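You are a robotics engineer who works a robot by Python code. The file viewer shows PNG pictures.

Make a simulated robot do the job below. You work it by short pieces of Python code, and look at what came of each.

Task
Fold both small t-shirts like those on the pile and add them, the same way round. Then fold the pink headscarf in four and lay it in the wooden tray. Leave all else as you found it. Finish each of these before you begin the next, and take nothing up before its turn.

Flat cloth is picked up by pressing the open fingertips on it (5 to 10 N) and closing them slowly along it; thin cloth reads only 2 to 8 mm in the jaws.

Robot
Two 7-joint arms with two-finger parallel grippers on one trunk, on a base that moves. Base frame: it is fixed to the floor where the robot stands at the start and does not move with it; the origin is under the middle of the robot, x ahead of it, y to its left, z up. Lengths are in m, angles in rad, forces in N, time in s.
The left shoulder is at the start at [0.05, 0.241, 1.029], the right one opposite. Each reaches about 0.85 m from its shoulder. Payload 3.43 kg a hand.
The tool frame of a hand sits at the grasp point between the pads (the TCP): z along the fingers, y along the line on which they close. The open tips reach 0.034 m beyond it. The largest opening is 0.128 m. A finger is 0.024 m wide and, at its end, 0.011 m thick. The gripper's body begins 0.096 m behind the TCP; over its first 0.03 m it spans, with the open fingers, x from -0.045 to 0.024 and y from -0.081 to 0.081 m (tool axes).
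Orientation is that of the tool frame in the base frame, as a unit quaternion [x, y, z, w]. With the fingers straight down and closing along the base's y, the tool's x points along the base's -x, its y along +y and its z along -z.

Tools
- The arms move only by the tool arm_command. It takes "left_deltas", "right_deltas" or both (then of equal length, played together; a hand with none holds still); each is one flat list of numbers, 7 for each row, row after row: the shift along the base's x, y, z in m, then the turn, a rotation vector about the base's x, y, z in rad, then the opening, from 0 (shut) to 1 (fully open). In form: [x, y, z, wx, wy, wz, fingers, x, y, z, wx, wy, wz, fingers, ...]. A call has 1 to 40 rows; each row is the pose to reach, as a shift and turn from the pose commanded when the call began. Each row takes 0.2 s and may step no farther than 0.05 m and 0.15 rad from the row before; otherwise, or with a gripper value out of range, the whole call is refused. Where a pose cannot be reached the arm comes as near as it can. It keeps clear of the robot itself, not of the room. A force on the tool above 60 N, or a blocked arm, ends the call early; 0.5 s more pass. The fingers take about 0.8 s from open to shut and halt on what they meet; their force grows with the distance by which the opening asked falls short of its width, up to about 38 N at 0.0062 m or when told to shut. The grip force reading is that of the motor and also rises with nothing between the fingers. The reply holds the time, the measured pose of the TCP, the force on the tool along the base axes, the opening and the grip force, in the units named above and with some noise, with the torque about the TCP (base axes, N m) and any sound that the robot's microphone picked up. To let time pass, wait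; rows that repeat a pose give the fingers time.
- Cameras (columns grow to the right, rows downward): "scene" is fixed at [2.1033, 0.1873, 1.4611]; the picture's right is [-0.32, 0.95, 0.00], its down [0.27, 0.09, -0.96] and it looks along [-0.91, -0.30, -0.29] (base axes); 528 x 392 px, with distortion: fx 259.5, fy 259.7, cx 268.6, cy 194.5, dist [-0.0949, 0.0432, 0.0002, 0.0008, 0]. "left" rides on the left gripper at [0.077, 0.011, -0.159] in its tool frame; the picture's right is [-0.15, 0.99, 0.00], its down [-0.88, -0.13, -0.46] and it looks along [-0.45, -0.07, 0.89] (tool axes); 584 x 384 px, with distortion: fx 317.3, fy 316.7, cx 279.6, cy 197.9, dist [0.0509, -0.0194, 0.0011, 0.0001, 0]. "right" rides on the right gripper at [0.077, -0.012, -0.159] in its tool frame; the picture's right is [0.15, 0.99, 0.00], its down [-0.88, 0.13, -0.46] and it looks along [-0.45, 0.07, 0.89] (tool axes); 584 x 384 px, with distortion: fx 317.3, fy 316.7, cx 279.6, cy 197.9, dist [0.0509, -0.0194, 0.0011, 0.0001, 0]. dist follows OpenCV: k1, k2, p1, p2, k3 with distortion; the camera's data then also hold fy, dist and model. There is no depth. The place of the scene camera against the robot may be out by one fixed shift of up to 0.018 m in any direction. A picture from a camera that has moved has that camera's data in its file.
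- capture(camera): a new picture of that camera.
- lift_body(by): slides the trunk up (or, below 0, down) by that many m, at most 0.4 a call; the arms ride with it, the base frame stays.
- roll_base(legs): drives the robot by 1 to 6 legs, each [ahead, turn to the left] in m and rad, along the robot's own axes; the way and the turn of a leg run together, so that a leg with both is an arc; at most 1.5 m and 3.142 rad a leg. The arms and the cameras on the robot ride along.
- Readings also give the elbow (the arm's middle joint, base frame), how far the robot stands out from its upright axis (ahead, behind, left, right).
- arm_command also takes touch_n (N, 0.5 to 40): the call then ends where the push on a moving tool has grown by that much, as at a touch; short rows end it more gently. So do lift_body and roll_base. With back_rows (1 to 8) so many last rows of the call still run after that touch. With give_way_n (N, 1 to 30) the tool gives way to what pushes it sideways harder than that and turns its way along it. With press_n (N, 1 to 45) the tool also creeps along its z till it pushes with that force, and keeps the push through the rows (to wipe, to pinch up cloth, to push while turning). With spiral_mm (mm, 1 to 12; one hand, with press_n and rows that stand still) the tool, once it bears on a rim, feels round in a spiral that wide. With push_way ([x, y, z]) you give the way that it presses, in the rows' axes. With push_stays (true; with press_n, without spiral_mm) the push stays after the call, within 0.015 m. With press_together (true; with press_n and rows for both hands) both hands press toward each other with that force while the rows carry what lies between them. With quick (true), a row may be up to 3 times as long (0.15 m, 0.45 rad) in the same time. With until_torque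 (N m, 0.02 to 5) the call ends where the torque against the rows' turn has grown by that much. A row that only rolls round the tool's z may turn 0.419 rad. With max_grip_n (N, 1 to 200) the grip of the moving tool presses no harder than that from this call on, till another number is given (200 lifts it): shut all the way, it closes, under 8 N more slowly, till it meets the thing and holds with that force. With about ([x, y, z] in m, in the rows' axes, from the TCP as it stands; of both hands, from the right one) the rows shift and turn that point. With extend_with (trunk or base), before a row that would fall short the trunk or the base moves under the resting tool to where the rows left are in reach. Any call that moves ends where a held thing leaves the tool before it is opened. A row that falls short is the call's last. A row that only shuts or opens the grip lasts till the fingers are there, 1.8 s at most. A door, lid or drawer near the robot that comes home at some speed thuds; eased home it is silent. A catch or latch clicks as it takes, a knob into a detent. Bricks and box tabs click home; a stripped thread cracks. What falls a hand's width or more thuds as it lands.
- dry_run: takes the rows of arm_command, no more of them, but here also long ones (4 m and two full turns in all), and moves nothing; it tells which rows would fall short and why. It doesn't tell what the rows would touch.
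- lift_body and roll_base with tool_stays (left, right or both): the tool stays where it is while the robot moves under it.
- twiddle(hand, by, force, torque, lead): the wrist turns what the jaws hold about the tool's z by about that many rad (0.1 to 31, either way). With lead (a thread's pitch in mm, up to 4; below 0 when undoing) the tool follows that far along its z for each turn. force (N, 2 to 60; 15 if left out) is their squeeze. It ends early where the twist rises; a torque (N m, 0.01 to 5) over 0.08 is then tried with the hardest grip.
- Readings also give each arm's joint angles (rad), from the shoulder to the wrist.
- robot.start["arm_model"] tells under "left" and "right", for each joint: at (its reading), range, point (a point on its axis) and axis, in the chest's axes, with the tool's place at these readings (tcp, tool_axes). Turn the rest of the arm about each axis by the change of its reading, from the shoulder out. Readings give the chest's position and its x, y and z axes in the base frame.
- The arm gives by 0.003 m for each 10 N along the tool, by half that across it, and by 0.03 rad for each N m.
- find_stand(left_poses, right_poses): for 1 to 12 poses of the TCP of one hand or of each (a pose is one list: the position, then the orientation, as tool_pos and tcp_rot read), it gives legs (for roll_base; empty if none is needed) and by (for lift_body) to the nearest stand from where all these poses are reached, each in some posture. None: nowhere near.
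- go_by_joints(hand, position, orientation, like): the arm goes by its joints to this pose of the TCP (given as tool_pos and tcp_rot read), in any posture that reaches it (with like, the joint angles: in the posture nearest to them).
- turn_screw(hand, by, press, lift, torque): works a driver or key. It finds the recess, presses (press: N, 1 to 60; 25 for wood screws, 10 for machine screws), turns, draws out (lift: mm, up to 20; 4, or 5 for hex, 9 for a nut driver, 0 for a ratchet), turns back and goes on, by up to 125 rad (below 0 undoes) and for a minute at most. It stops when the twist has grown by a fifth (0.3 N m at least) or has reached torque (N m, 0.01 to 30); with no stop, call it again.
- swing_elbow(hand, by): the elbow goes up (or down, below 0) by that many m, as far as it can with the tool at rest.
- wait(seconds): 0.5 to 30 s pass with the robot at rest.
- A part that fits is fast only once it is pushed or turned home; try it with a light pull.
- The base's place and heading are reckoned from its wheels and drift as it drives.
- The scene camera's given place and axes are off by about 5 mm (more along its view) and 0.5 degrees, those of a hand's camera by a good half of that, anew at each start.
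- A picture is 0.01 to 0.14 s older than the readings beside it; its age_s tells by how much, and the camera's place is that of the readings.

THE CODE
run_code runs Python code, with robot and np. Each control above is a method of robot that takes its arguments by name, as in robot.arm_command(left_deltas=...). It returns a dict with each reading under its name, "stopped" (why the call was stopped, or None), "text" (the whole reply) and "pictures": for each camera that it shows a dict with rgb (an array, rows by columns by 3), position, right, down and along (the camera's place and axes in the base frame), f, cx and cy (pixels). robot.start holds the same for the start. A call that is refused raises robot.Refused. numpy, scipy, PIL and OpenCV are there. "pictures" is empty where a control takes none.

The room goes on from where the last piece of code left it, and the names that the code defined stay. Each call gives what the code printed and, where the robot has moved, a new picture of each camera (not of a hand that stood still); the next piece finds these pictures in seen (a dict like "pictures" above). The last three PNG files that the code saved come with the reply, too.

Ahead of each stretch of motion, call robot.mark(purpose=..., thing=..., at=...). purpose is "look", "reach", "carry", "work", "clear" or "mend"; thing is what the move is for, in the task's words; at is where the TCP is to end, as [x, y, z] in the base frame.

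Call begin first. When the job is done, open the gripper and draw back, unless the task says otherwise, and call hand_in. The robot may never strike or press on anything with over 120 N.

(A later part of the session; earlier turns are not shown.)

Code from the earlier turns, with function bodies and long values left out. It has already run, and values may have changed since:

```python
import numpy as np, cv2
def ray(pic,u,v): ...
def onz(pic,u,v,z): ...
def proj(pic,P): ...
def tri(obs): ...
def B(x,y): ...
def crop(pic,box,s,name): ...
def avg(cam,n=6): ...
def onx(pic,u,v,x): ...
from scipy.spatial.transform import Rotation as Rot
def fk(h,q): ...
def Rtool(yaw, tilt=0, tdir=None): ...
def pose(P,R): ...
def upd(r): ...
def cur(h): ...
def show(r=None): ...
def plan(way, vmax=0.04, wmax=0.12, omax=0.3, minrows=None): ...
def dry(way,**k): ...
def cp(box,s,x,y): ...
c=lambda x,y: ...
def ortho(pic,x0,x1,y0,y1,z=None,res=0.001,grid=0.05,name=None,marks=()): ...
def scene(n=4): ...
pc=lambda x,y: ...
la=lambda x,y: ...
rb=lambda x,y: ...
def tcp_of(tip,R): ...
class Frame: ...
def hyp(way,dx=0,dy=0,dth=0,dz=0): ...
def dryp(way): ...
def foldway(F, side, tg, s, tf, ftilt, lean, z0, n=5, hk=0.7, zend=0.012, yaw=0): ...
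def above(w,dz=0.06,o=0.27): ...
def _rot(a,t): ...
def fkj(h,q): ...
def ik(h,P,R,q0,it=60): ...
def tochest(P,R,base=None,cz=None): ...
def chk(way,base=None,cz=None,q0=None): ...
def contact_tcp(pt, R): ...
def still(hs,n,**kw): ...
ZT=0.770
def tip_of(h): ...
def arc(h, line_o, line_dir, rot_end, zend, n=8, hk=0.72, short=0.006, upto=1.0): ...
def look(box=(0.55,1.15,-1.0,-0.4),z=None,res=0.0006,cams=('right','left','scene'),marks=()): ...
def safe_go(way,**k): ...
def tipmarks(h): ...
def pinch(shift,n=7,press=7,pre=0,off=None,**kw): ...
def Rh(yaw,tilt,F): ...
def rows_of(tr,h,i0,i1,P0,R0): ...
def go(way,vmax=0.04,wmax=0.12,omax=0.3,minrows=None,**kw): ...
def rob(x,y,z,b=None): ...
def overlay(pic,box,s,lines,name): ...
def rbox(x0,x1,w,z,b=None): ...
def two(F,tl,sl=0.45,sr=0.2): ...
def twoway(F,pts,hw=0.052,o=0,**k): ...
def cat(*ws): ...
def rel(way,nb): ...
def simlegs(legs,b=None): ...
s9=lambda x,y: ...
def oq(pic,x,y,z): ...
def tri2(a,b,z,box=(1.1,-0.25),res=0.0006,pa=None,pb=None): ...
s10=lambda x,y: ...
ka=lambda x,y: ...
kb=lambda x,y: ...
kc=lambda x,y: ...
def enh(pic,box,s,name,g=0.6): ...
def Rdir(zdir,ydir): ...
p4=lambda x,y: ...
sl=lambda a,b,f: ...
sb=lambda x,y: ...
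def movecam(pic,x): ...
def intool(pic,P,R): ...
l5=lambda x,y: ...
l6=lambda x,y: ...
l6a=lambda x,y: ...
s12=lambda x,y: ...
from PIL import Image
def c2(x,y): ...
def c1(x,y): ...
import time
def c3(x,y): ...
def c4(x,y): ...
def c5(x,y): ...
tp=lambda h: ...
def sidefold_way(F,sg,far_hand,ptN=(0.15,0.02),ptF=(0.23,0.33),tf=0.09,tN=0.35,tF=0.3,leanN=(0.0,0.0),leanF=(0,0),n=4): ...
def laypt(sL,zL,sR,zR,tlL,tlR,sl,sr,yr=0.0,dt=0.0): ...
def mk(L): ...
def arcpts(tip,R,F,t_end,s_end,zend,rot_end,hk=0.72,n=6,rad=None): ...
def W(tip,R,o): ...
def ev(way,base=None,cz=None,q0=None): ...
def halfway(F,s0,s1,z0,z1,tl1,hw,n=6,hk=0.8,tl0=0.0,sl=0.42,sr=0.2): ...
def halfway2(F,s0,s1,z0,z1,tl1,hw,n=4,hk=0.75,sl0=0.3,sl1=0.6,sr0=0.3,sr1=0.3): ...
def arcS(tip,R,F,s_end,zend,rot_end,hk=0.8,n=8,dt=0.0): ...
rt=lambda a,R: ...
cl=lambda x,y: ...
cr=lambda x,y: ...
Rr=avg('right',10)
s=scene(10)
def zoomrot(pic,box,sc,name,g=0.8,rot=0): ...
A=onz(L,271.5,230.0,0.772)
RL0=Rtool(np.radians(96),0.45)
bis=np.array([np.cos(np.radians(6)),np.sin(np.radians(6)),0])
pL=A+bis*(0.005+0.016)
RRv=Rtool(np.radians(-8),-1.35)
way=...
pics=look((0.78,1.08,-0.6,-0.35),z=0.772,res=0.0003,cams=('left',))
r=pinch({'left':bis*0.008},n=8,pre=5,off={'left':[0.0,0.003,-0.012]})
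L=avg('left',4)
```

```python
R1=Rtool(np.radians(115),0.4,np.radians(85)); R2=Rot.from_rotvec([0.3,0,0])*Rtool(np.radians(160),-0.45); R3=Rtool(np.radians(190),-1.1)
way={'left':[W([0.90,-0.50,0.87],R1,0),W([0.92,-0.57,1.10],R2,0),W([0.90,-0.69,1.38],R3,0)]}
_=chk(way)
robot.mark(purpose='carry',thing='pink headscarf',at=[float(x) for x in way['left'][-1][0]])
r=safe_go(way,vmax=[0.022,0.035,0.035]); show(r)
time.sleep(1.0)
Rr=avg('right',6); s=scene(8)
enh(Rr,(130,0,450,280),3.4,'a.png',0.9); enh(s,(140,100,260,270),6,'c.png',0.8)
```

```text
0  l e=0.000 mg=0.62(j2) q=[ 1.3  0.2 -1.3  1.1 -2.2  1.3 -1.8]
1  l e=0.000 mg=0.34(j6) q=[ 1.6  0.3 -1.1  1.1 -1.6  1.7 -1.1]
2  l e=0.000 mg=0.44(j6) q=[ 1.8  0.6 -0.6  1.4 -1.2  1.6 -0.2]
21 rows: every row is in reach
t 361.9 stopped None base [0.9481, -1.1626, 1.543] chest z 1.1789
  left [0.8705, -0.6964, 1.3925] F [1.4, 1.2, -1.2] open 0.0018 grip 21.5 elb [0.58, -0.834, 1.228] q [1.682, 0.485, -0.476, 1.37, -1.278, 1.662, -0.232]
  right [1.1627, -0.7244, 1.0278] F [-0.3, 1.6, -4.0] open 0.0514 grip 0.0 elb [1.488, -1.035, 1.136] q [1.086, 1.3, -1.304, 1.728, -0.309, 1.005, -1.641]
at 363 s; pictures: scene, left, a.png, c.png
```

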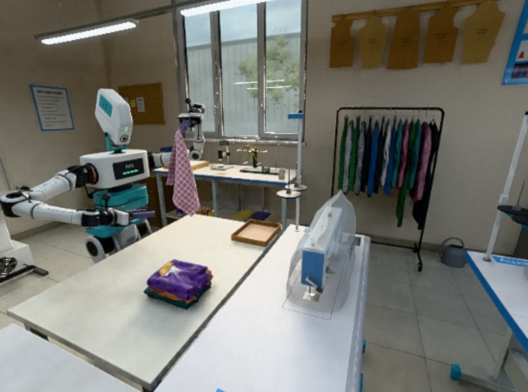

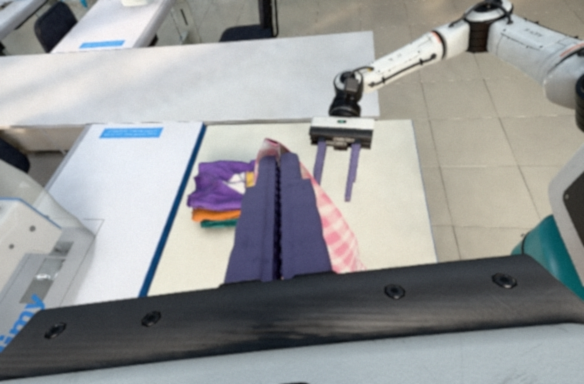

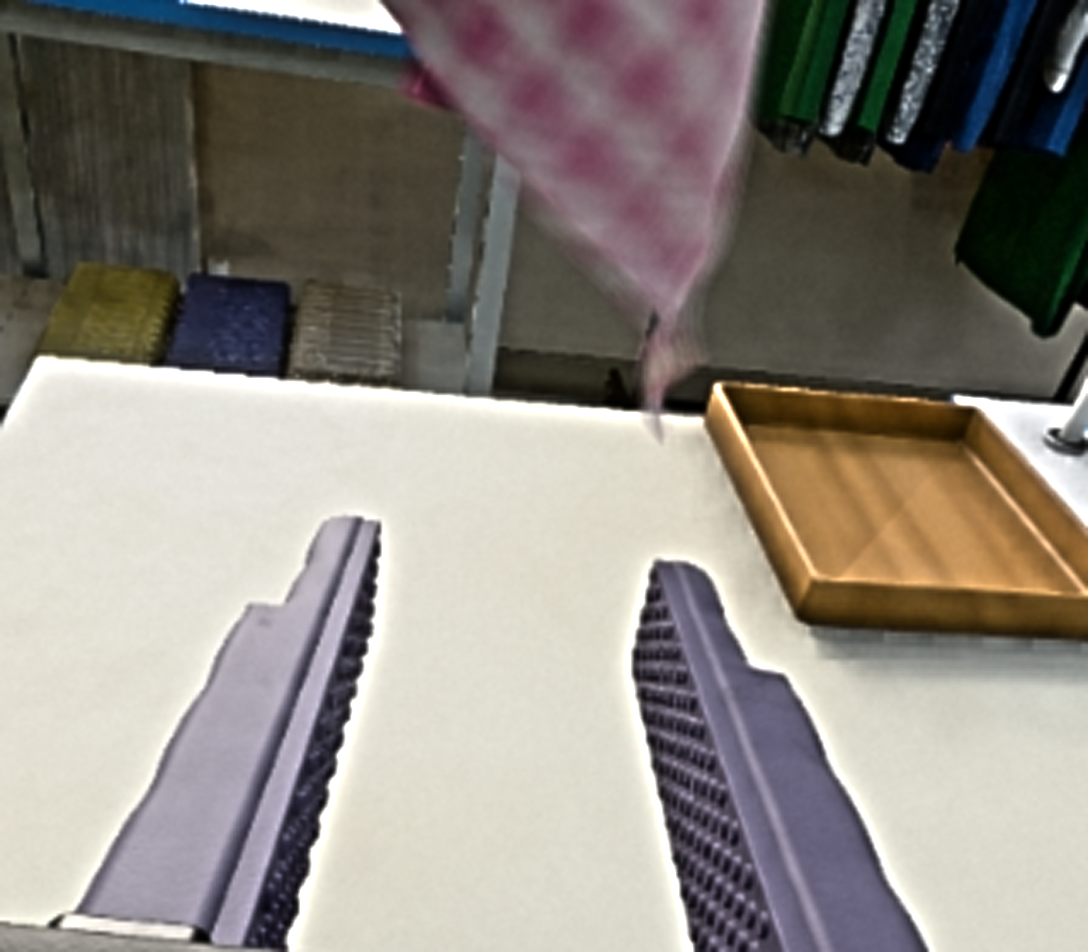

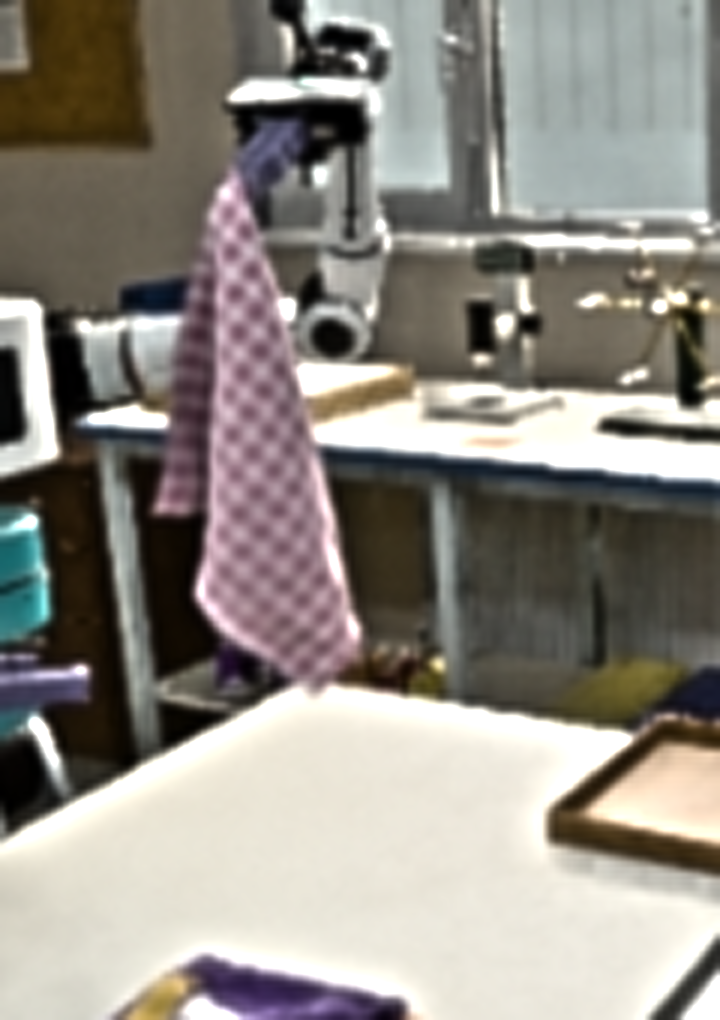

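```python
time.sleep(2.0)
s=scene(8); Rr=avg('right',4); L=avg('left',4)
enh(s,(150,115,220,225),9,'c.png',0.8); enh(Rr,(130,0,450,280),3,'a.png',0.9); enh(L,(200,110,400,300),4,'b.png',0.9)
tl=tip_of('left'); print(tl,proj(s,tl))
for nm,(x,y) in dict(top=(232,175),B=(155,515),k=(197,595),bot=(315,690),k2=(358,635)).items():
    print(nm,[onx(s,140+x/6,100+y/6,xx).round(3) for xx in (0.86,0.90,0.94)])
```

```text
[ 0.9004 -0.6911  1.3773] [[177.3328 133.2842]]
top [array([ 0.86 , -0.713,  1.396]), array([ 0.9  , -0.681,  1.398]), array([ 0.94 , -0.649,  1.4  ])]
B [array([ 0.86 , -0.843,  1.07 ]), array([ 0.9  , -0.806,  1.083]), array([ 0.94 , -0.77 ,  1.097])]
k [array([ 0.86 , -0.802,  0.992]), array([ 0.9  , -0.766,  1.008]), array([ 0.94 , -0.731,  1.024])]
bot [array([ 0.86, -0.67,  0.91]), array([ 0.9  , -0.639,  0.929]), array([ 0.94 , -0.609,  0.947])]
k2 [array([ 0.86 , -0.615,  0.973]), array([ 0.9  , -0.586,  0.99 ]), array([ 0.94 , -0.557,  1.006])]
at 367 s; pictures: c.png, a.png, b.png
```

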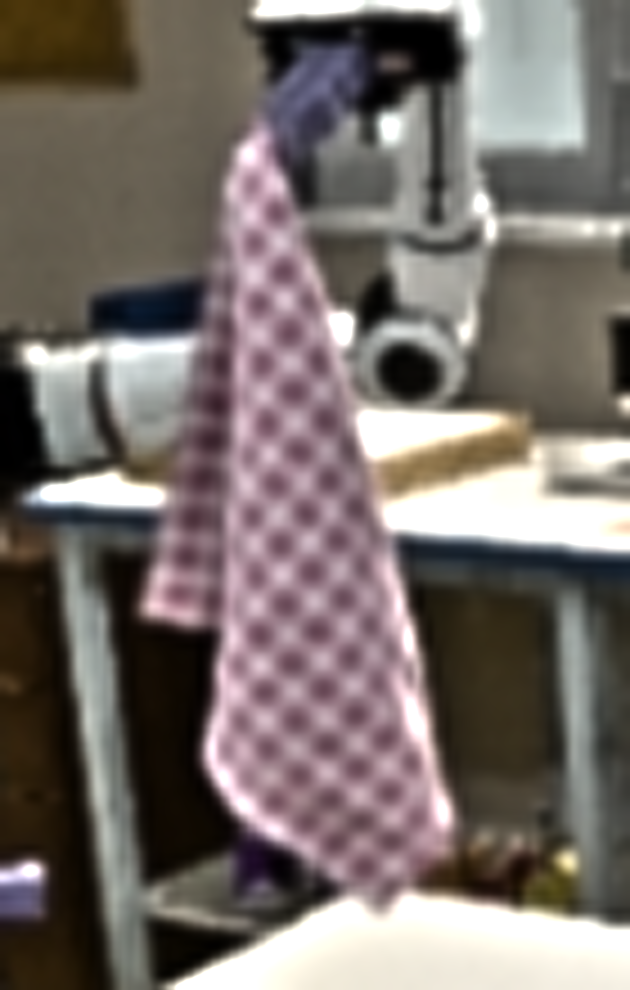

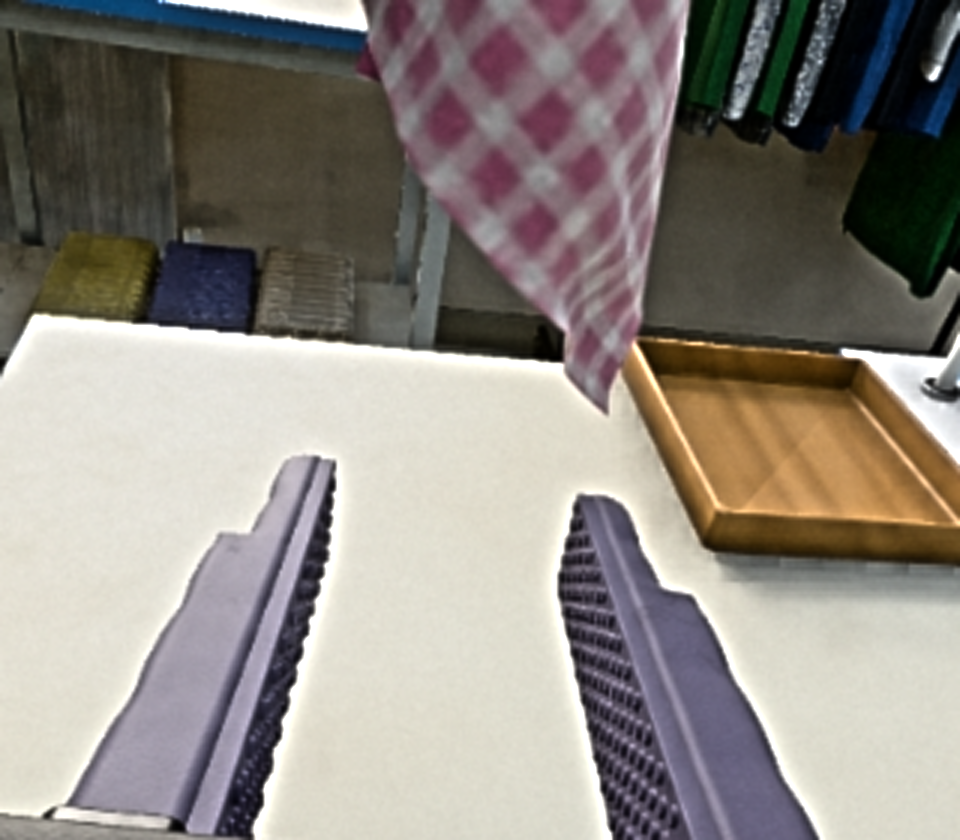

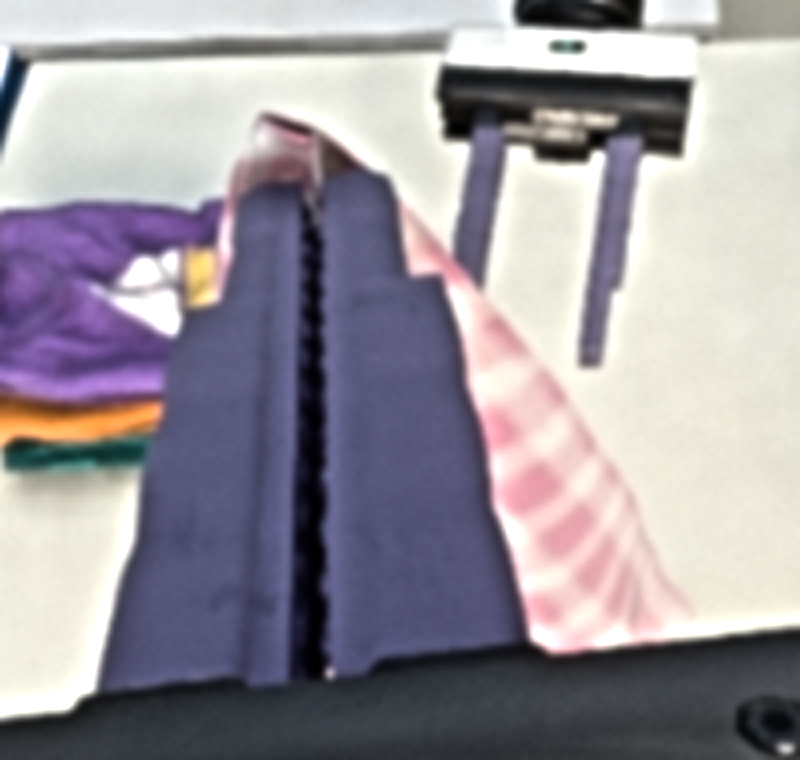

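```python
B,e=tri([(L,372.5,263.8),(s,165.6-1.0,183+2.0)]); print(B,e,B-tl,np.linalg.norm(B-tl),np.degrees(np.arctan2(*(B-tl)[1::-1])))
print(tri([(Rr,130+605/3,412/3),(s,150+380/9-1,115+910/9+2)]))
print(proj(Rr,B))
```

```text
[ 0.9547 -0.773   1.1065] [array([-3.7,  3.1]), array([-1.2, -0.3])] [ 0.0543 -0.0819 -0.2708] 0.2880324440495546 -56.46321180493453
(array([ 0.9394, -0.6171,  0.9346]), [array([-0.8,  4.9]), array([ 0.3, -1.2])])
[[209.7624 -36.7262]]
at 367 s; pictures: none, as the robot has not moved
```

```python
R3=Rtool(np.radians(238),-1.1); RRv=Rtool(np.radians(-20),-1.42)
way={'left':[W([0.88,-0.66,1.31],R3,0)],'right':[W([1.13,-0.76,1.05],RRv,0.4)]}
_=chk(way)
robot.mark(purpose='reach',thing='pink headscarf corner',at=[float(x) for x in way['right'][-1][0]])
r=safe_go(way,vmax=0.02,wmax=0.07); show(r)
time.sleep(2.8)
Rr=avg('right',4); s=scene(8); R_1=Rr
enh(Rr,(130,0,450,280),3.4,'a.png',0.9); enh(s,(140,125,230,245),8,'c.png',0.8)
```

```text
0  l e=0.000 mg=0.43(j6) q=[ 1.7  0.7 -0.7  2.  -1.9  1.6  0.8] r e=0.000 mg=0.42(j4) q=[ 1.   1.6 -1.3  2.1 -0.1  0.7 -1.8] d=0.411
13 rows: every row is in reach
t 370.0 stopped None base [0.9481, -1.1626, 1.543] chest z 1.1795
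  left [0.865, -0.6854, 1.325] F [1.8, 0.0, 0.2] open 0.0018 grip 21.9 elb [0.541, -0.855, 1.219] q [1.665, 0.642, -0.703, 2.032, -1.902, 1.6, 0.731]
  right [1.1618, -0.7721, 1.0548] F [-0.2, 0.5, -2.9] open 0.0514 grip 0.1 elb [1.504, -1.113, 1.176] q [0.979, 1.585, -1.295, 2.091, -0.066, 0.707, -1.82]
at 371 s; pictures: scene, right, left, a.png, c.png
```

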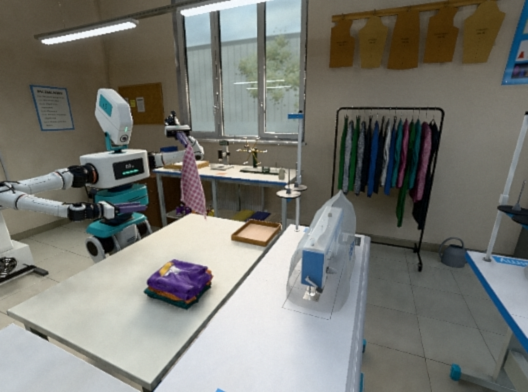

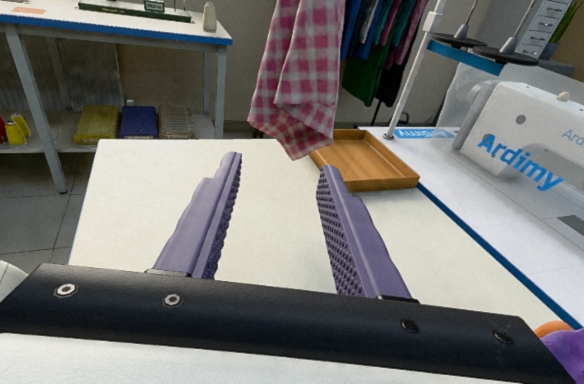

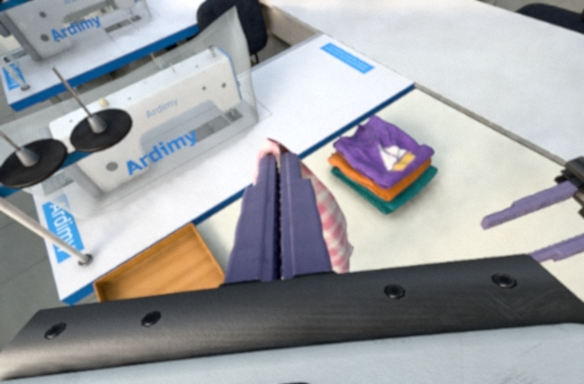

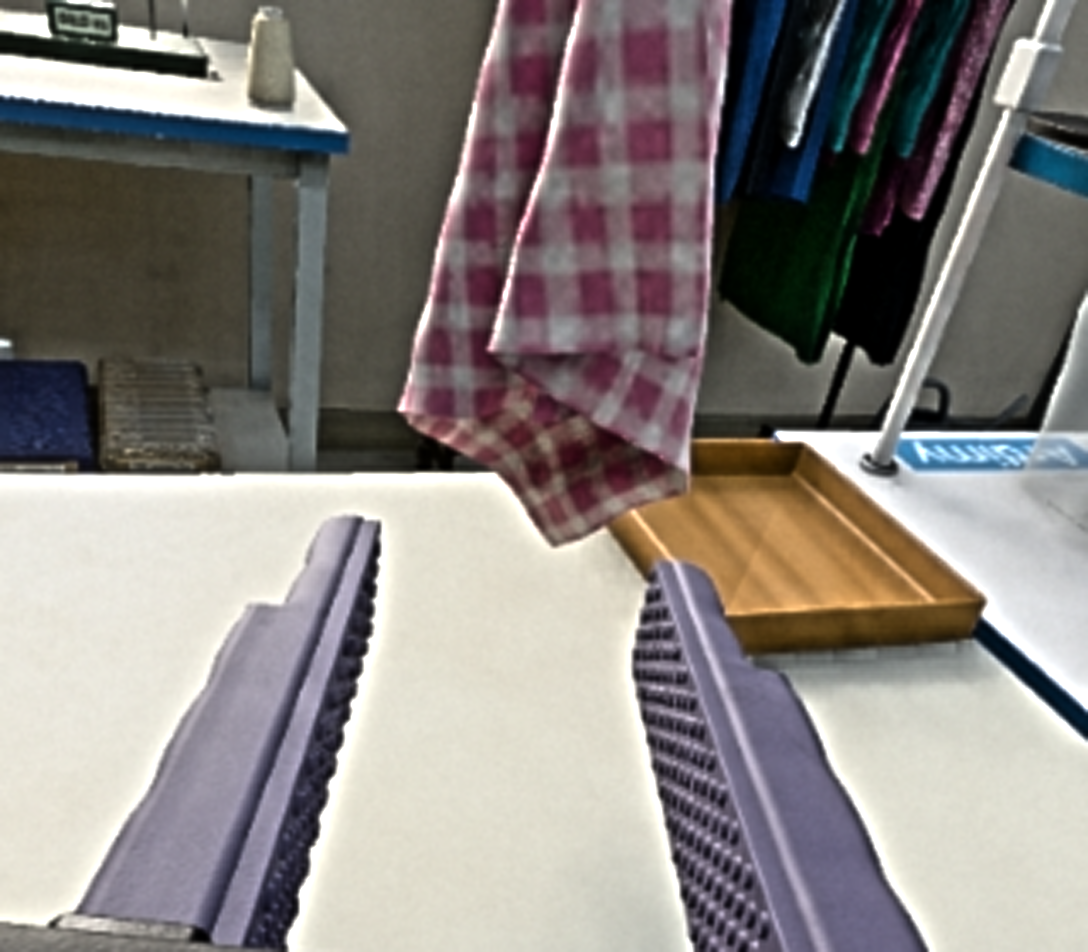

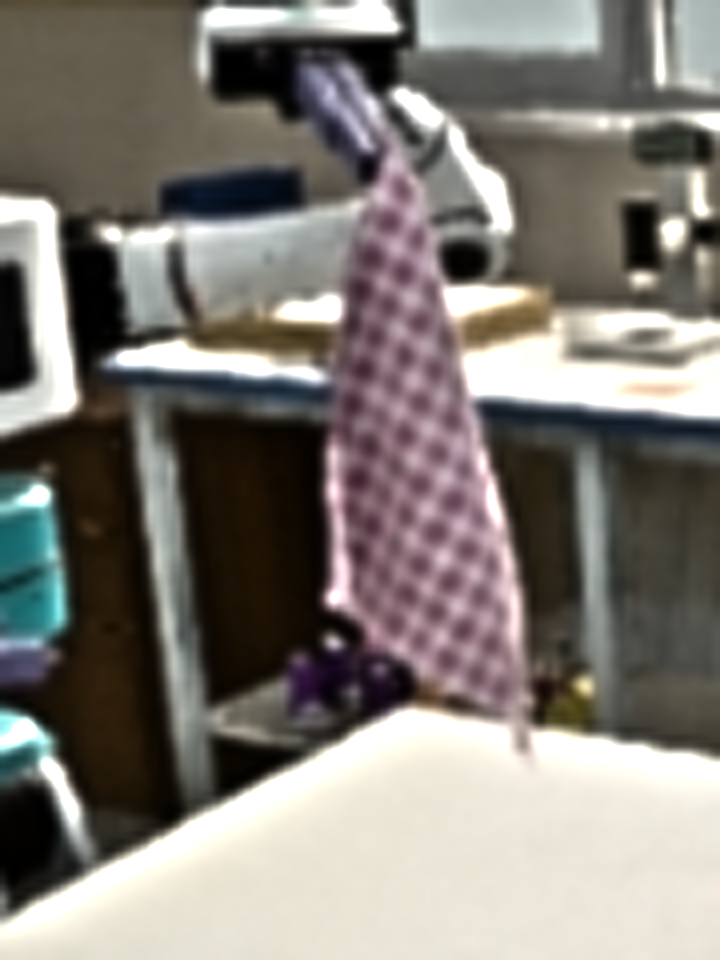

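```python
time.sleep(2.5)
Rr=avg('right',4); s=scene(8); R_1=Rr
enh(Rr,(220,0,370,180),5.5,'a.png',0.9); enh(s,(140,125,230,245),8,'c.png',0.8)
tl=tip_of('left'); print(tl,proj(s,tl))
o=np.array(Rr['position'])
for nm,(u,v) in dict(near=(274.1,103.5),far=(247.6,120.6),bot=(293.5,160.5),nearfold=(336,104)).items():
    print(nm,[(onx(Rr,u,v,xx).round(3).tolist(), round(np.linalg.norm(onx(Rr,u,v,xx)-tl),3)) for xx in (0.82,0.86,0.90,0.94)])
```

```text
[ 0.8811 -0.6596  1.3097] [[185.6037 146.0438]]
near [([0.82, -0.652, 0.976], np.float64(0.339)), ([0.86, -0.667, 0.991], np.float64(0.319)), ([0.9, -0.683, 1.006], np.float64(0.305)), ([0.94, -0.698, 1.021], np.float64(0.297))]
far [([0.82, -0.694, 0.946], np.float64(0.37)), ([0.86, -0.706, 0.964], np.float64(0.349)), ([0.9, -0.717, 0.982], np.float64(0.334)), ([0.94, -0.729, 0.999], np.float64(0.324))]
bot [([0.82, -0.598, 0.867], np.float64(0.451)), ([0.86, -0.618, 0.891], np.float64(0.421)), ([0.9, -0.637, 0.916], np.float64(0.395)), ([0.94, -0.657, 0.94], np.float64(0.374))]
nearfold [([0.82, -0.538, 0.978], np.float64(0.359)), ([0.86, -0.563, 0.993], np.float64(0.332)), ([0.9, -0.588, 1.008], np.float64(0.311)), ([0.94, -0.613, 1.023], np.float64(0.297))]
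at 371 s; pictures: a.png, c.png
```

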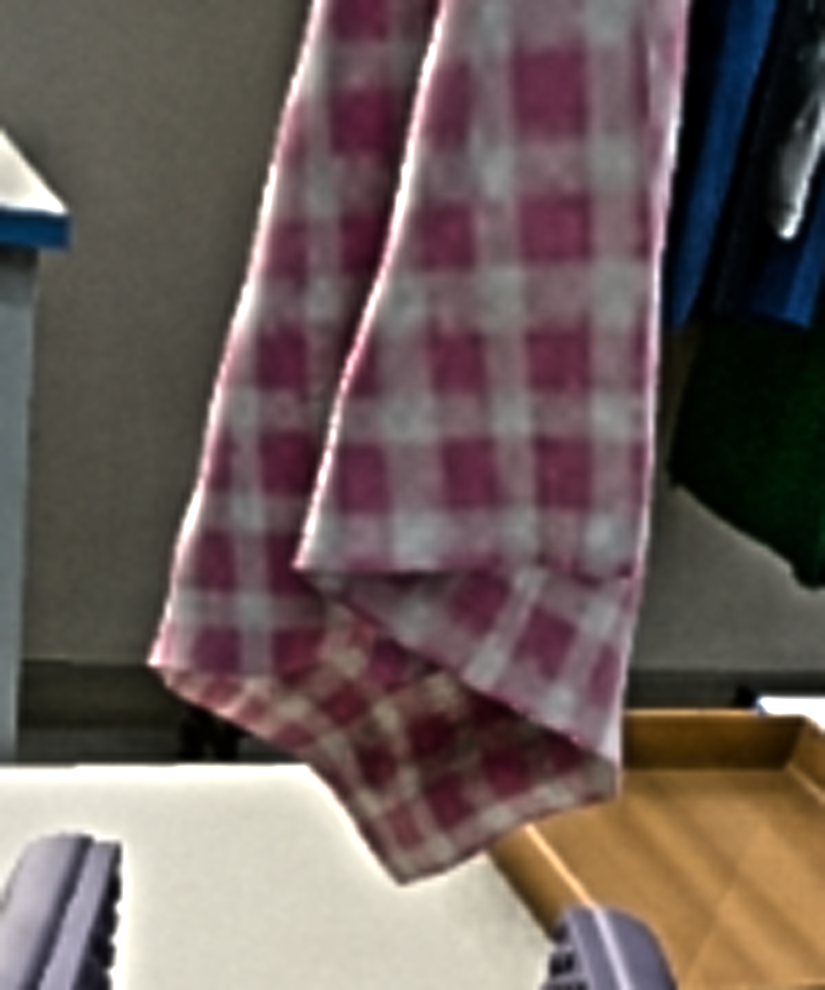

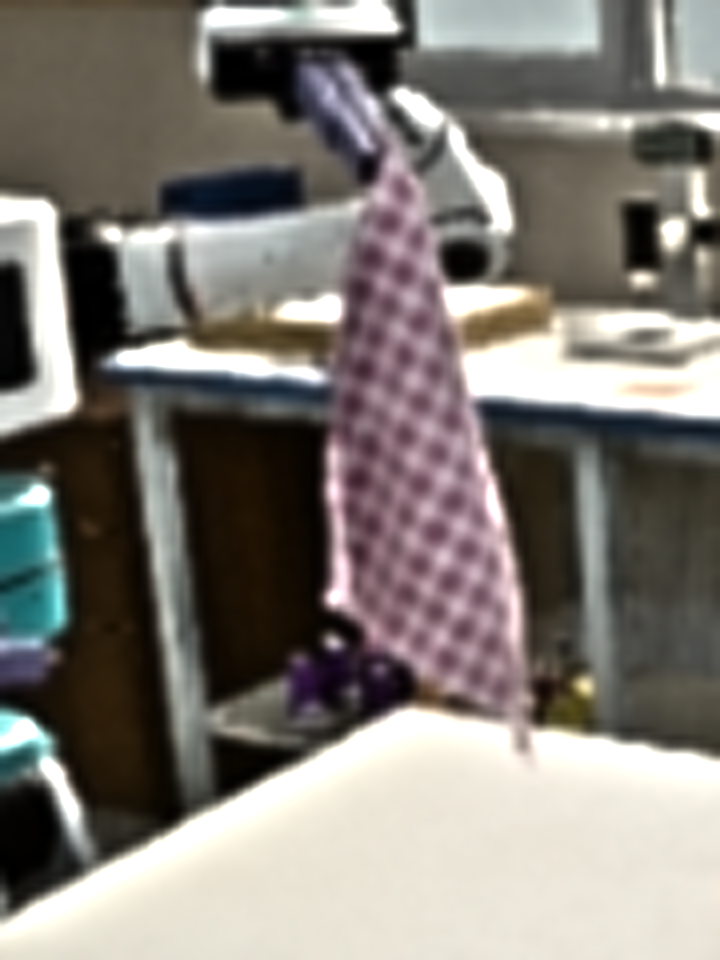

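```python
R4=Rtool(np.radians(283),-1.1); RRv=Rtool(np.radians(-38),-1.45)
hd=np.radians(142); d=np.array([np.cos(hd),np.sin(hd),0])
Bp=np.array([0.87+0.087,-0.62+0.023,1.035])
way={'left':[W([0.87,-0.62,1.31],R4,0)],'right':[W(Bp-d*0.13+[0,0,0.015],RRv,0.36)]}
_=chk(way)
robot.mark(purpose='reach',thing='pink headscarf corner',at=[float(x) for x in way['right'][-1][0]])
r=safe_go(way,vmax=0.02,wmax=0.06); show(r)
time.sleep(2.8)
Rr=avg('right',4); s=scene(8); R_2=Rr
enh(Rr,(130,0,450,280),3.4,'a.png',0.9); enh(s,(150,125,240,245),8,'c.png',0.8)
```

```text
0  l e=0.000 mg=0.33(j6) q=[ 2.4  0.3 -1.7  1.8 -1.8  1.7  1.6] r e=0.000 mg=0.28(j4) q=[ 0.9  1.3 -1.2  2.2  0.   0.  -1.9] d=0.346
14 rows: every row is in reach
t 374.4 stopped None base [0.9481, -1.1626, 1.543] chest z 1.1794
  left [0.8757, -0.6498, 1.3254] F [1.5, -1.7, 2.7] open 0.0018 grip 21.5 elb [0.635, -0.858, 1.342] q [2.129, 0.325, -1.33, 1.768, -2.107, 1.925, 1.447]
  right [1.0864, -0.6974, 1.0545] F [-2.1, 1.6, -5.3] open 0.0455 grip 0.0 elb [1.489, -1.043, 1.128] q [0.963, 1.309, -1.262, 2.222, 0.002, 0.024, -1.864]
at 376 s; pictures: scene, right, left, a.png, c.png
```

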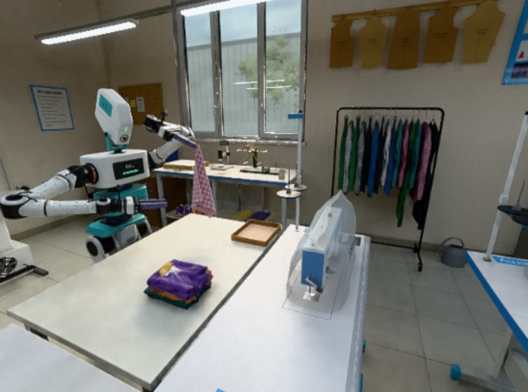

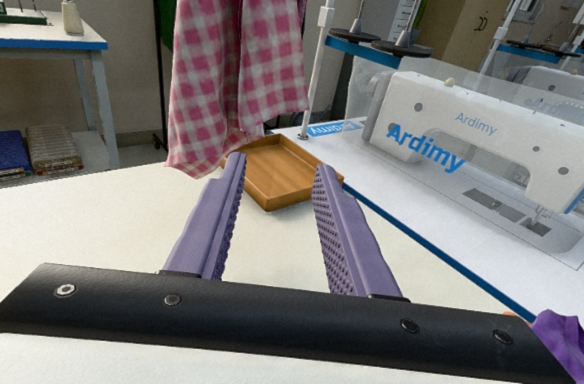

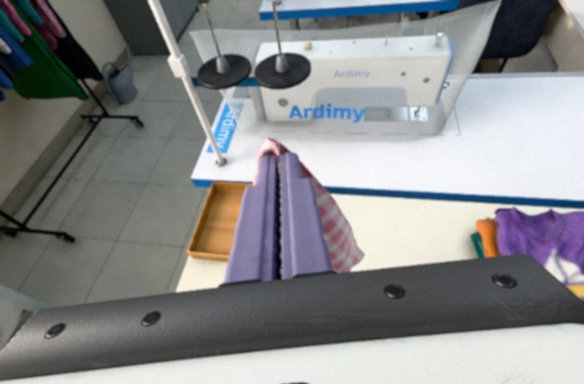

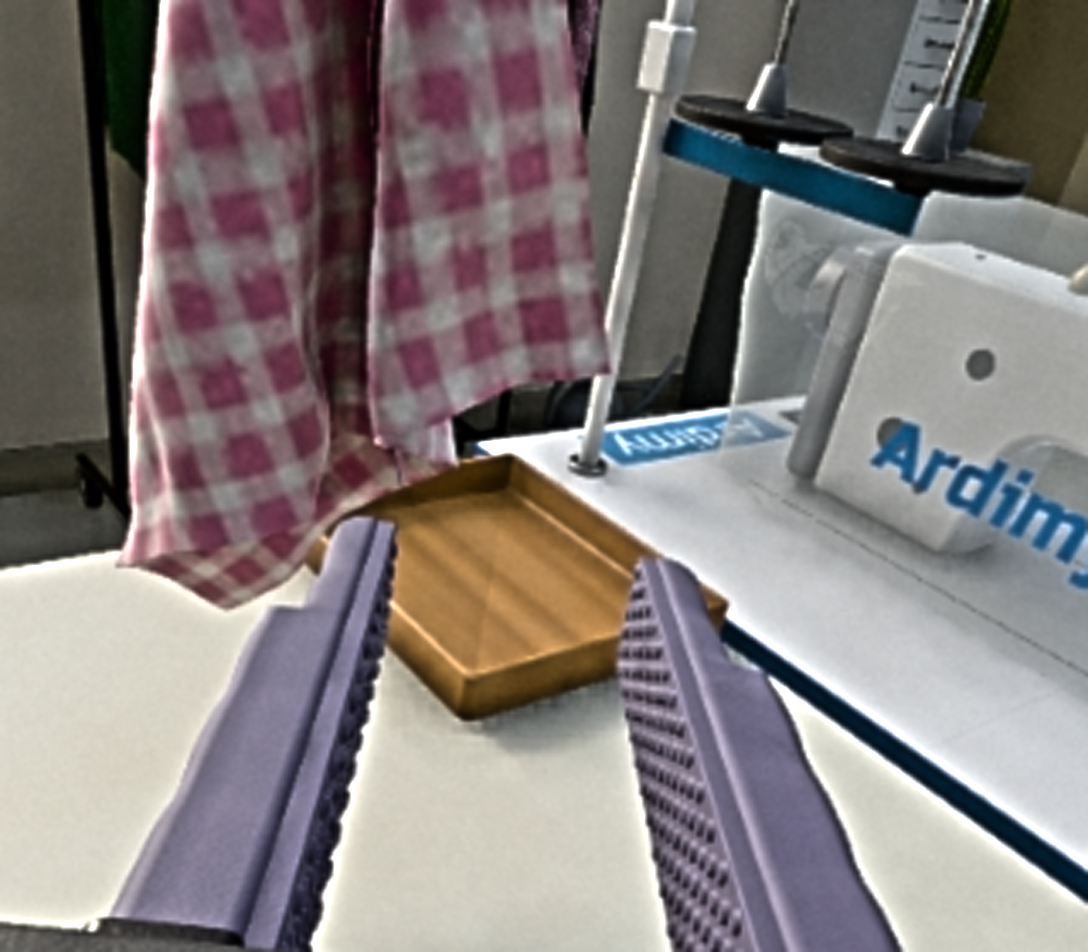

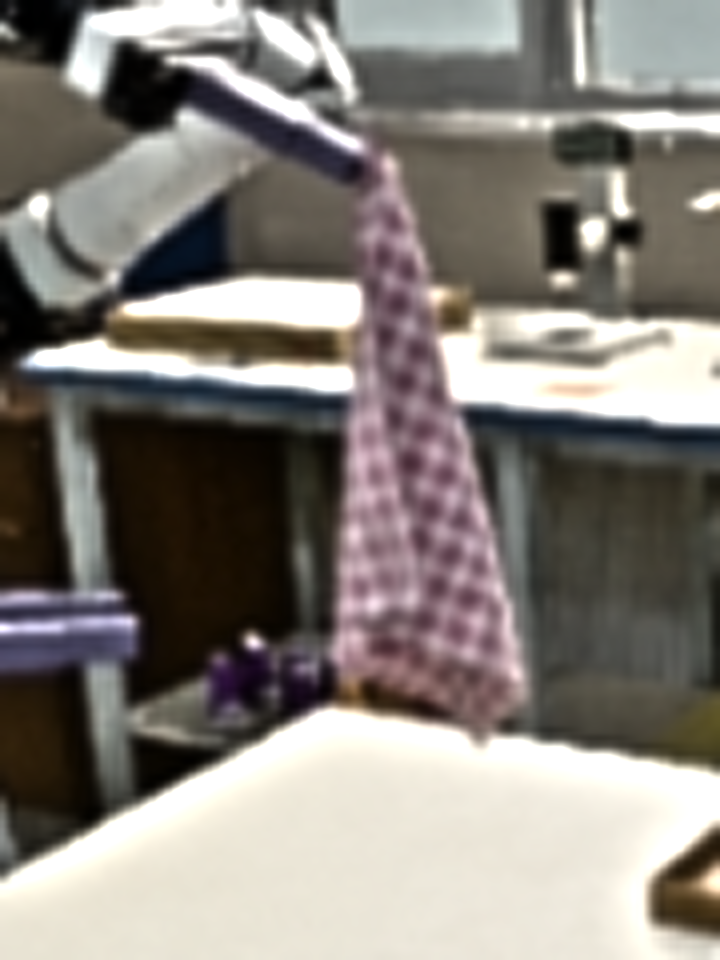

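```python
tl=tip_of('left'); print(tl,proj(s,tl), 150+370/8,125+165/8)
L=avg('left',4); enh(L,(250,130,400,300),5,'b.png',0.9)
c2=lambda x,y:(130+x/3.4,y/3.4)
for nm,a,b in [('B',c2(608,370),(150+418/8,125+605/8)),('fold',c2(377,445),(150+350/8,125+622/8)),('D',c2(120,565),(150+335/8,125+670/8))]:
    p,e=tri([(R_2,*a),(s,b[0]-1.5,b[1]+1.0)]); print(nm,p.round(3),np.round(e,1).tolist(),np.linalg.norm(p-tl).round(3),proj(L,p))
# previous view turned by 45 deg about the hanging point
import copy
def turned(pic,c0,c1,ang):
    Rz=Rot.from_euler('z',ang); q=dict(pic)
    q['position']=c1+Rz.apply(np.array(pic['position'])-c0)
    for k in ('right','down','along'): q[k]=Rz.apply(pic[k])
    return q
for ang in (40,45,50):
    R1t=turned(R_1,np.array([0.8811,-0.6596,1.3097]),tl,np.radians(ang))
    for nm,a,b in [('B',c2(608,370),(220+635/5.5,580/5.5)),('fold',c2(377,445),(274.1,103.5)),('D',c2(120,565),(247.6,120.6))]:
        p,e=tri([(R_2,*a),(R1t,*b)]); print(ang,nm,p.round(3),np.round(e,1).tolist(),np.linalg.norm(p-tl).round(3))
```

```text
[ 0.869  -0.6202  1.3101] [[193.1289 145.9325]] 196.25 145.625
B [ 0.944 -0.544  1.035] [[0.1, 2.4], [0.1, -0.5]] 0.295 [[364.02   255.7038]]
fold [ 0.921 -0.617  1.008] [[0.2, 2.8], [0.1, -0.5]] 0.307 [[344.7105 311.0096]]
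D [ 0.859 -0.681  0.944] [[0.3, 2.5], [0.2, -0.5]] 0.371 [[298.748  363.1733]]
40 B [ 0.938 -0.539  1.037] [[0.1, -1.7], [-0.7, 1.6]] 0.293
40 fold [ 0.921 -0.618  1.013] [[-0.1, -1.8], [-0.6, 1.4]] 0.301
40 D [ 0.858 -0.681  0.95 ] [[-0.2, -2.3], [-0.7, 1.6]] 0.365
45 B [ 0.931 -0.533  1.036] [[0.1, -2.9], [-1.2, 2.8]] 0.295
45 fold [ 0.917 -0.616  1.011] [[-0.1, -2.0], [-0.7, 1.6]] 0.303
45 D [ 0.861 -0.682  0.951] [[-0.1, -1.2], [-0.4, 0.8]] 0.365
50 B [ 0.926 -0.528  1.035] [[0.1, -4.2], [-1.9, 4.1]] 0.296
50 fold [ 0.913 -0.613  1.01 ] [[-0.2, -2.2], [-0.8, 1.8]] 0.304
50 D [ 0.865 -0.683  0.951] [[-0.0, -0.1], [-0.0, 0.0]] 0.364
at 376 s; pictures: b.png
```

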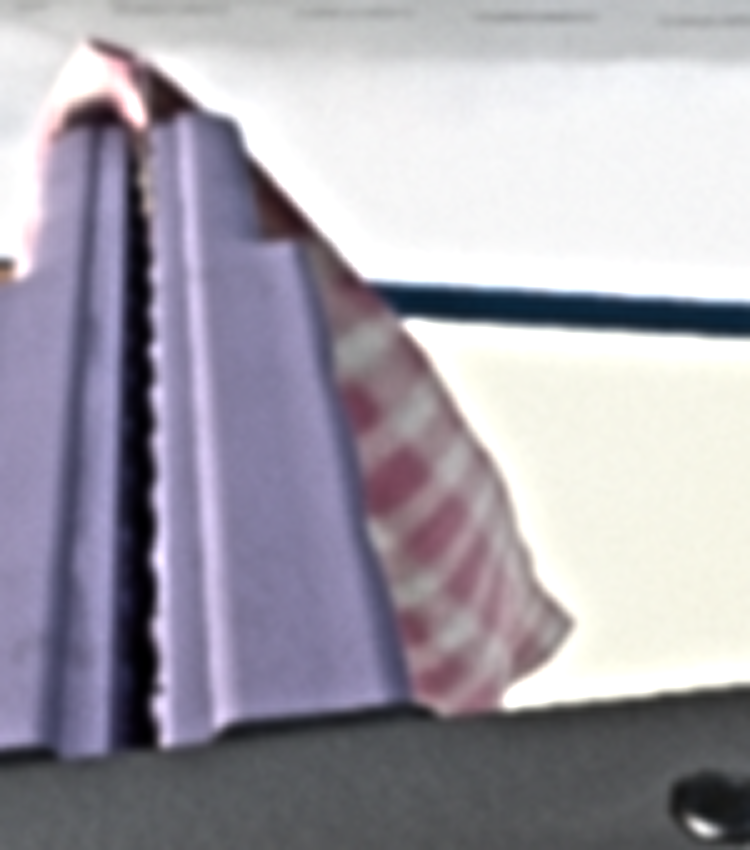

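```python
R4=Rtool(np.radians(206),-1.1); RRv=Rtool(np.radians(-10),-1.3)
hd=np.radians(170); d=np.array([np.cos(hd),np.sin(hd),0])
Bp=np.array([0.961,-0.677,1.035])
way={'left':[W([0.87,-0.62,1.31],R4,0)],'right':[W(Bp-d*0.085+[0,0,0.025],RRv,0.4)]}
_=chk(way)
robot.mark(purpose='reach',thing='pink headscarf corner',at=[float(x) for x in way['right'][-1][0]])
r=safe_go(way,vmax=0.02,wmax=0.075); show(r)
time.sleep(2.9)
Rr=avg('right',4); s=scene(8); R_3=Rr; L=avg('left',4)
enh(Rr,(130,0,450,280),3.4,'a.png',0.9); enh(s,(150,125,240,245),8,'c.png',0.8); enh(L,(250,130,400,300),5,'b.png',0.9)
```

```text
0  l e=0.000 mg=0.78(j6) q=[ 1.7  0.8 -1.   1.6 -1.2  1.2 -0.2] r e=0.000 mg=0.67(j4) q=[ 1.7  1.1 -1.9  1.8 -0.2  0.7 -1.6] d=0.353
18 rows: every row is in reach
t 380.3 stopped None base [0.9481, -1.1626, 1.543] chest z 1.1799
  left [0.8438, -0.633, 1.3256] F [2.1, 0.1, 0.7] open 0.0018 grip 22.3 elb [0.499, -0.891, 1.2381] q [1.785, 0.824, -1.023, 1.545, -1.15, 1.204, -0.222]
  right [1.0769, -0.6974, 1.0692] F [-1.6, -1.0, -2.2] open 0.0514 grip 0.0 elb [1.47, -0.98, 1.185] q [1.641, 1.14, -1.812, 1.838, -0.223, 0.705, -1.534]
at 381 s; pictures: scene, right, left, a.png, c.png, b.png
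```

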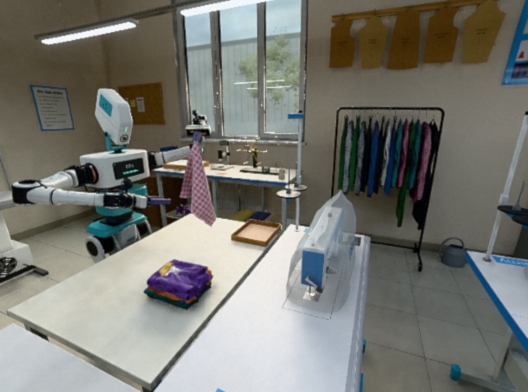

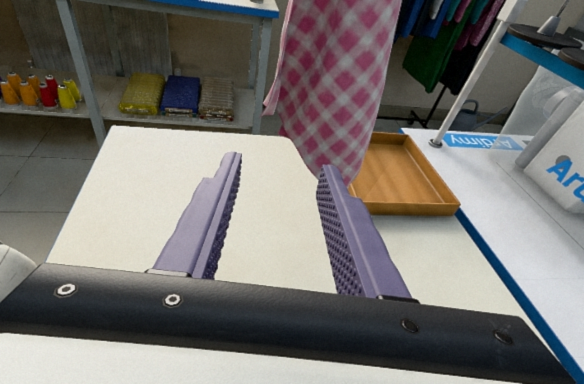

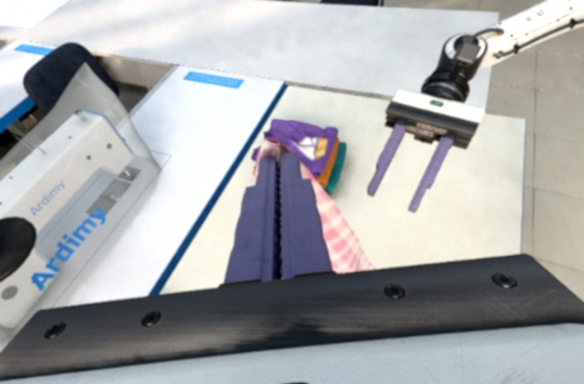

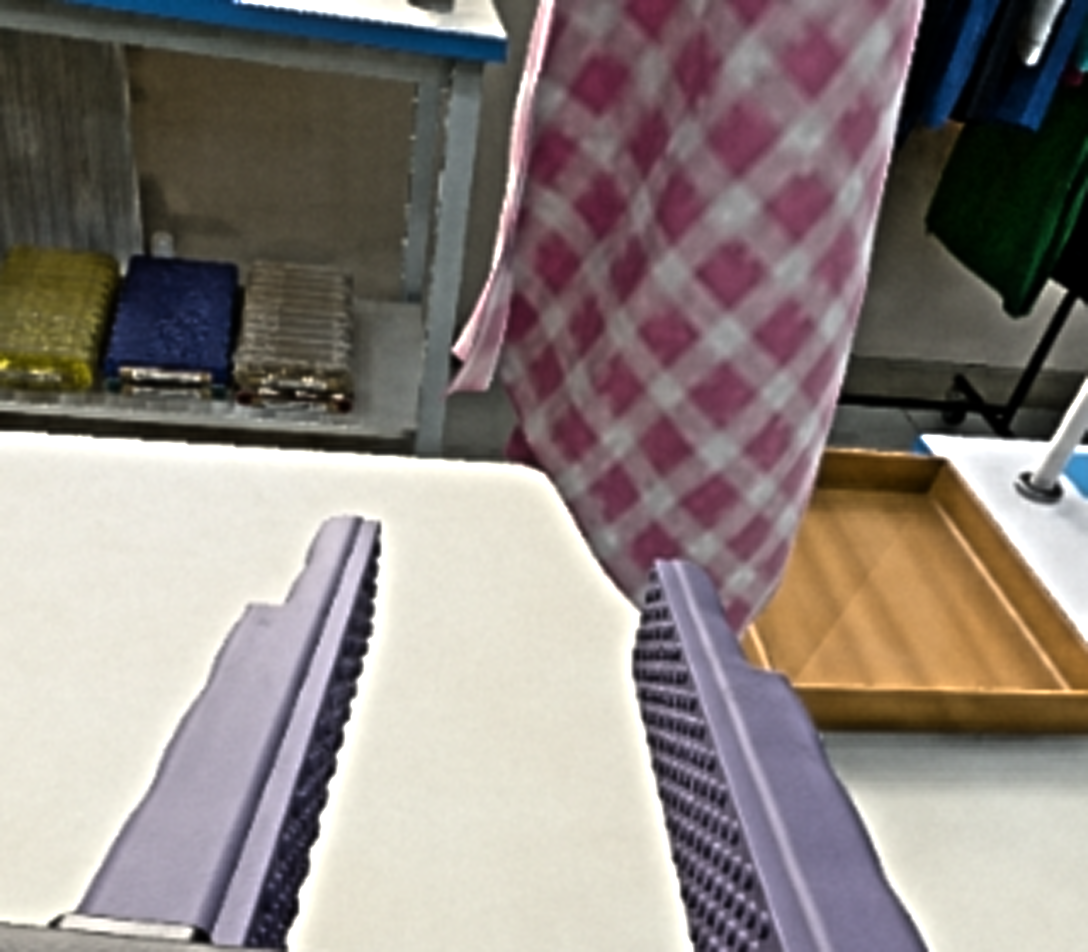

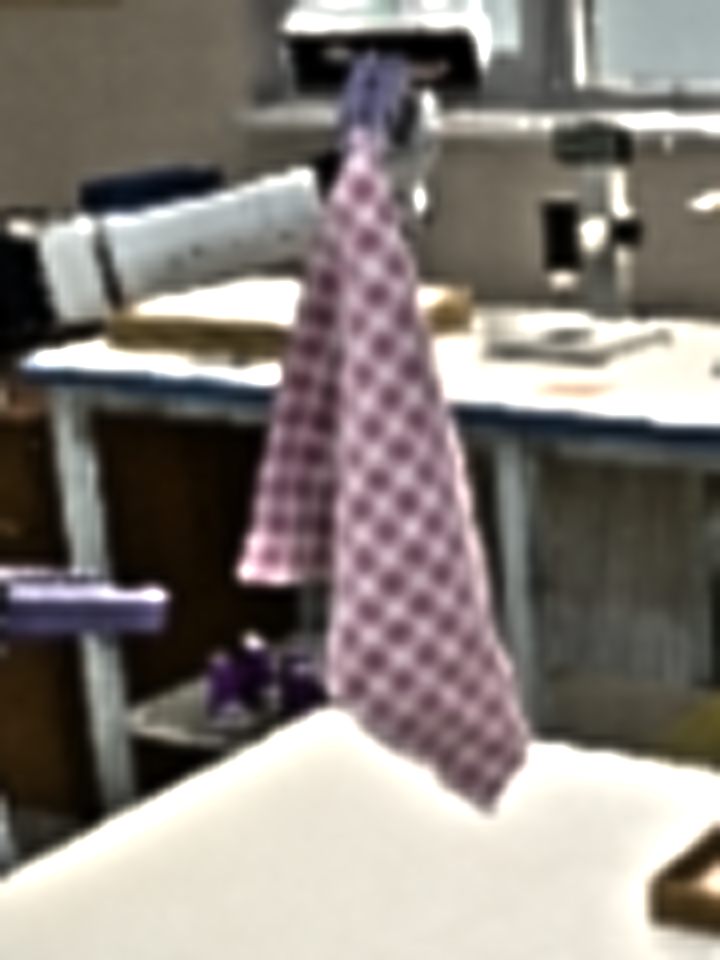

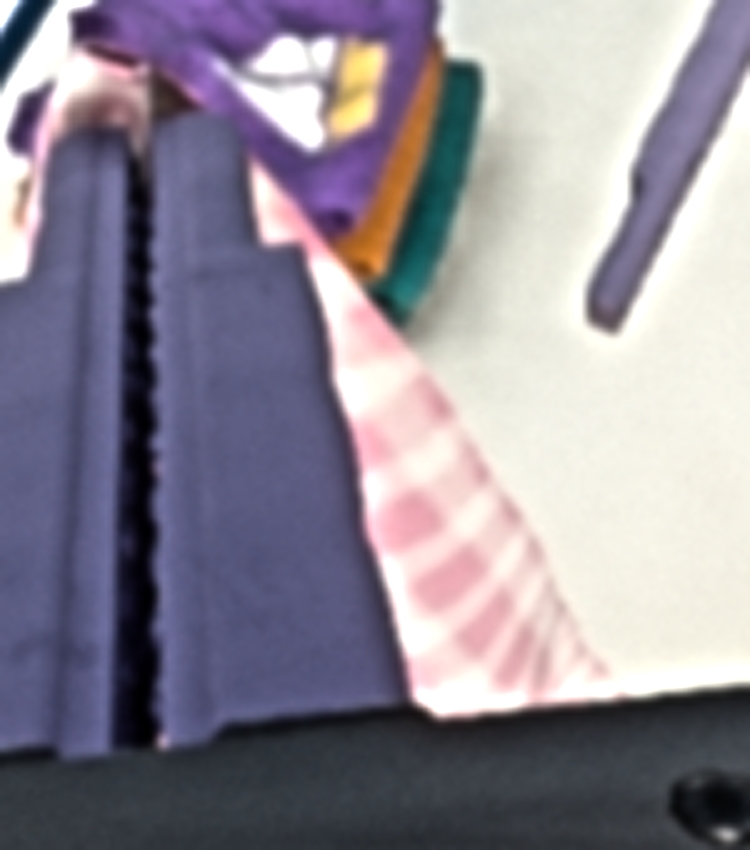

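```python
Rr=avg('right',4); s=scene(8); R_3=Rr
tl=tip_of('left'); tr_=tip_of('right'); print(tl,tr_,proj(s,tl),150+362/8,125+145/8)
n=np.array([np.sin(hd),-np.cos(hd),0])
for nm,a,b in [('B',c2(452,352),(150+238/8,125+578/8)),('bulge',c2(500,355),(150+328/8,125+690/8))]:
    p,e=tri([(R_3,*a),(s,b[0]-1.5,b[1]+1.0)]); print(nm,p.round(3),np.round(e,1).tolist(),np.linalg.norm(p-tl).round(3),proj(L,p),'d',((p-tr_)@d).round(3),'n',((p-tr_)@n).round(3))
enh(Rr,(230,20,330,150),7,'a.png',0.9)
```

```text
[ 0.8709 -0.6196  1.31  ] [ 1.0446 -0.6916  1.0602] [[193.0204 145.9845]] 195.25 143.125
B [ 0.938 -0.691  1.042] [[-1.5, 9.7], [0.4, -1.5]] 0.286 [[372.5005 271.8324]] d 0.105 n -0.018
bulge [ 0.874 -0.663  0.975] [[-3.5, 33.7], [1.6, -6.9]] 0.338 [[338.2387 322.8295]] d 0.173 n -0.001
at 381 s; pictures: a.png
```

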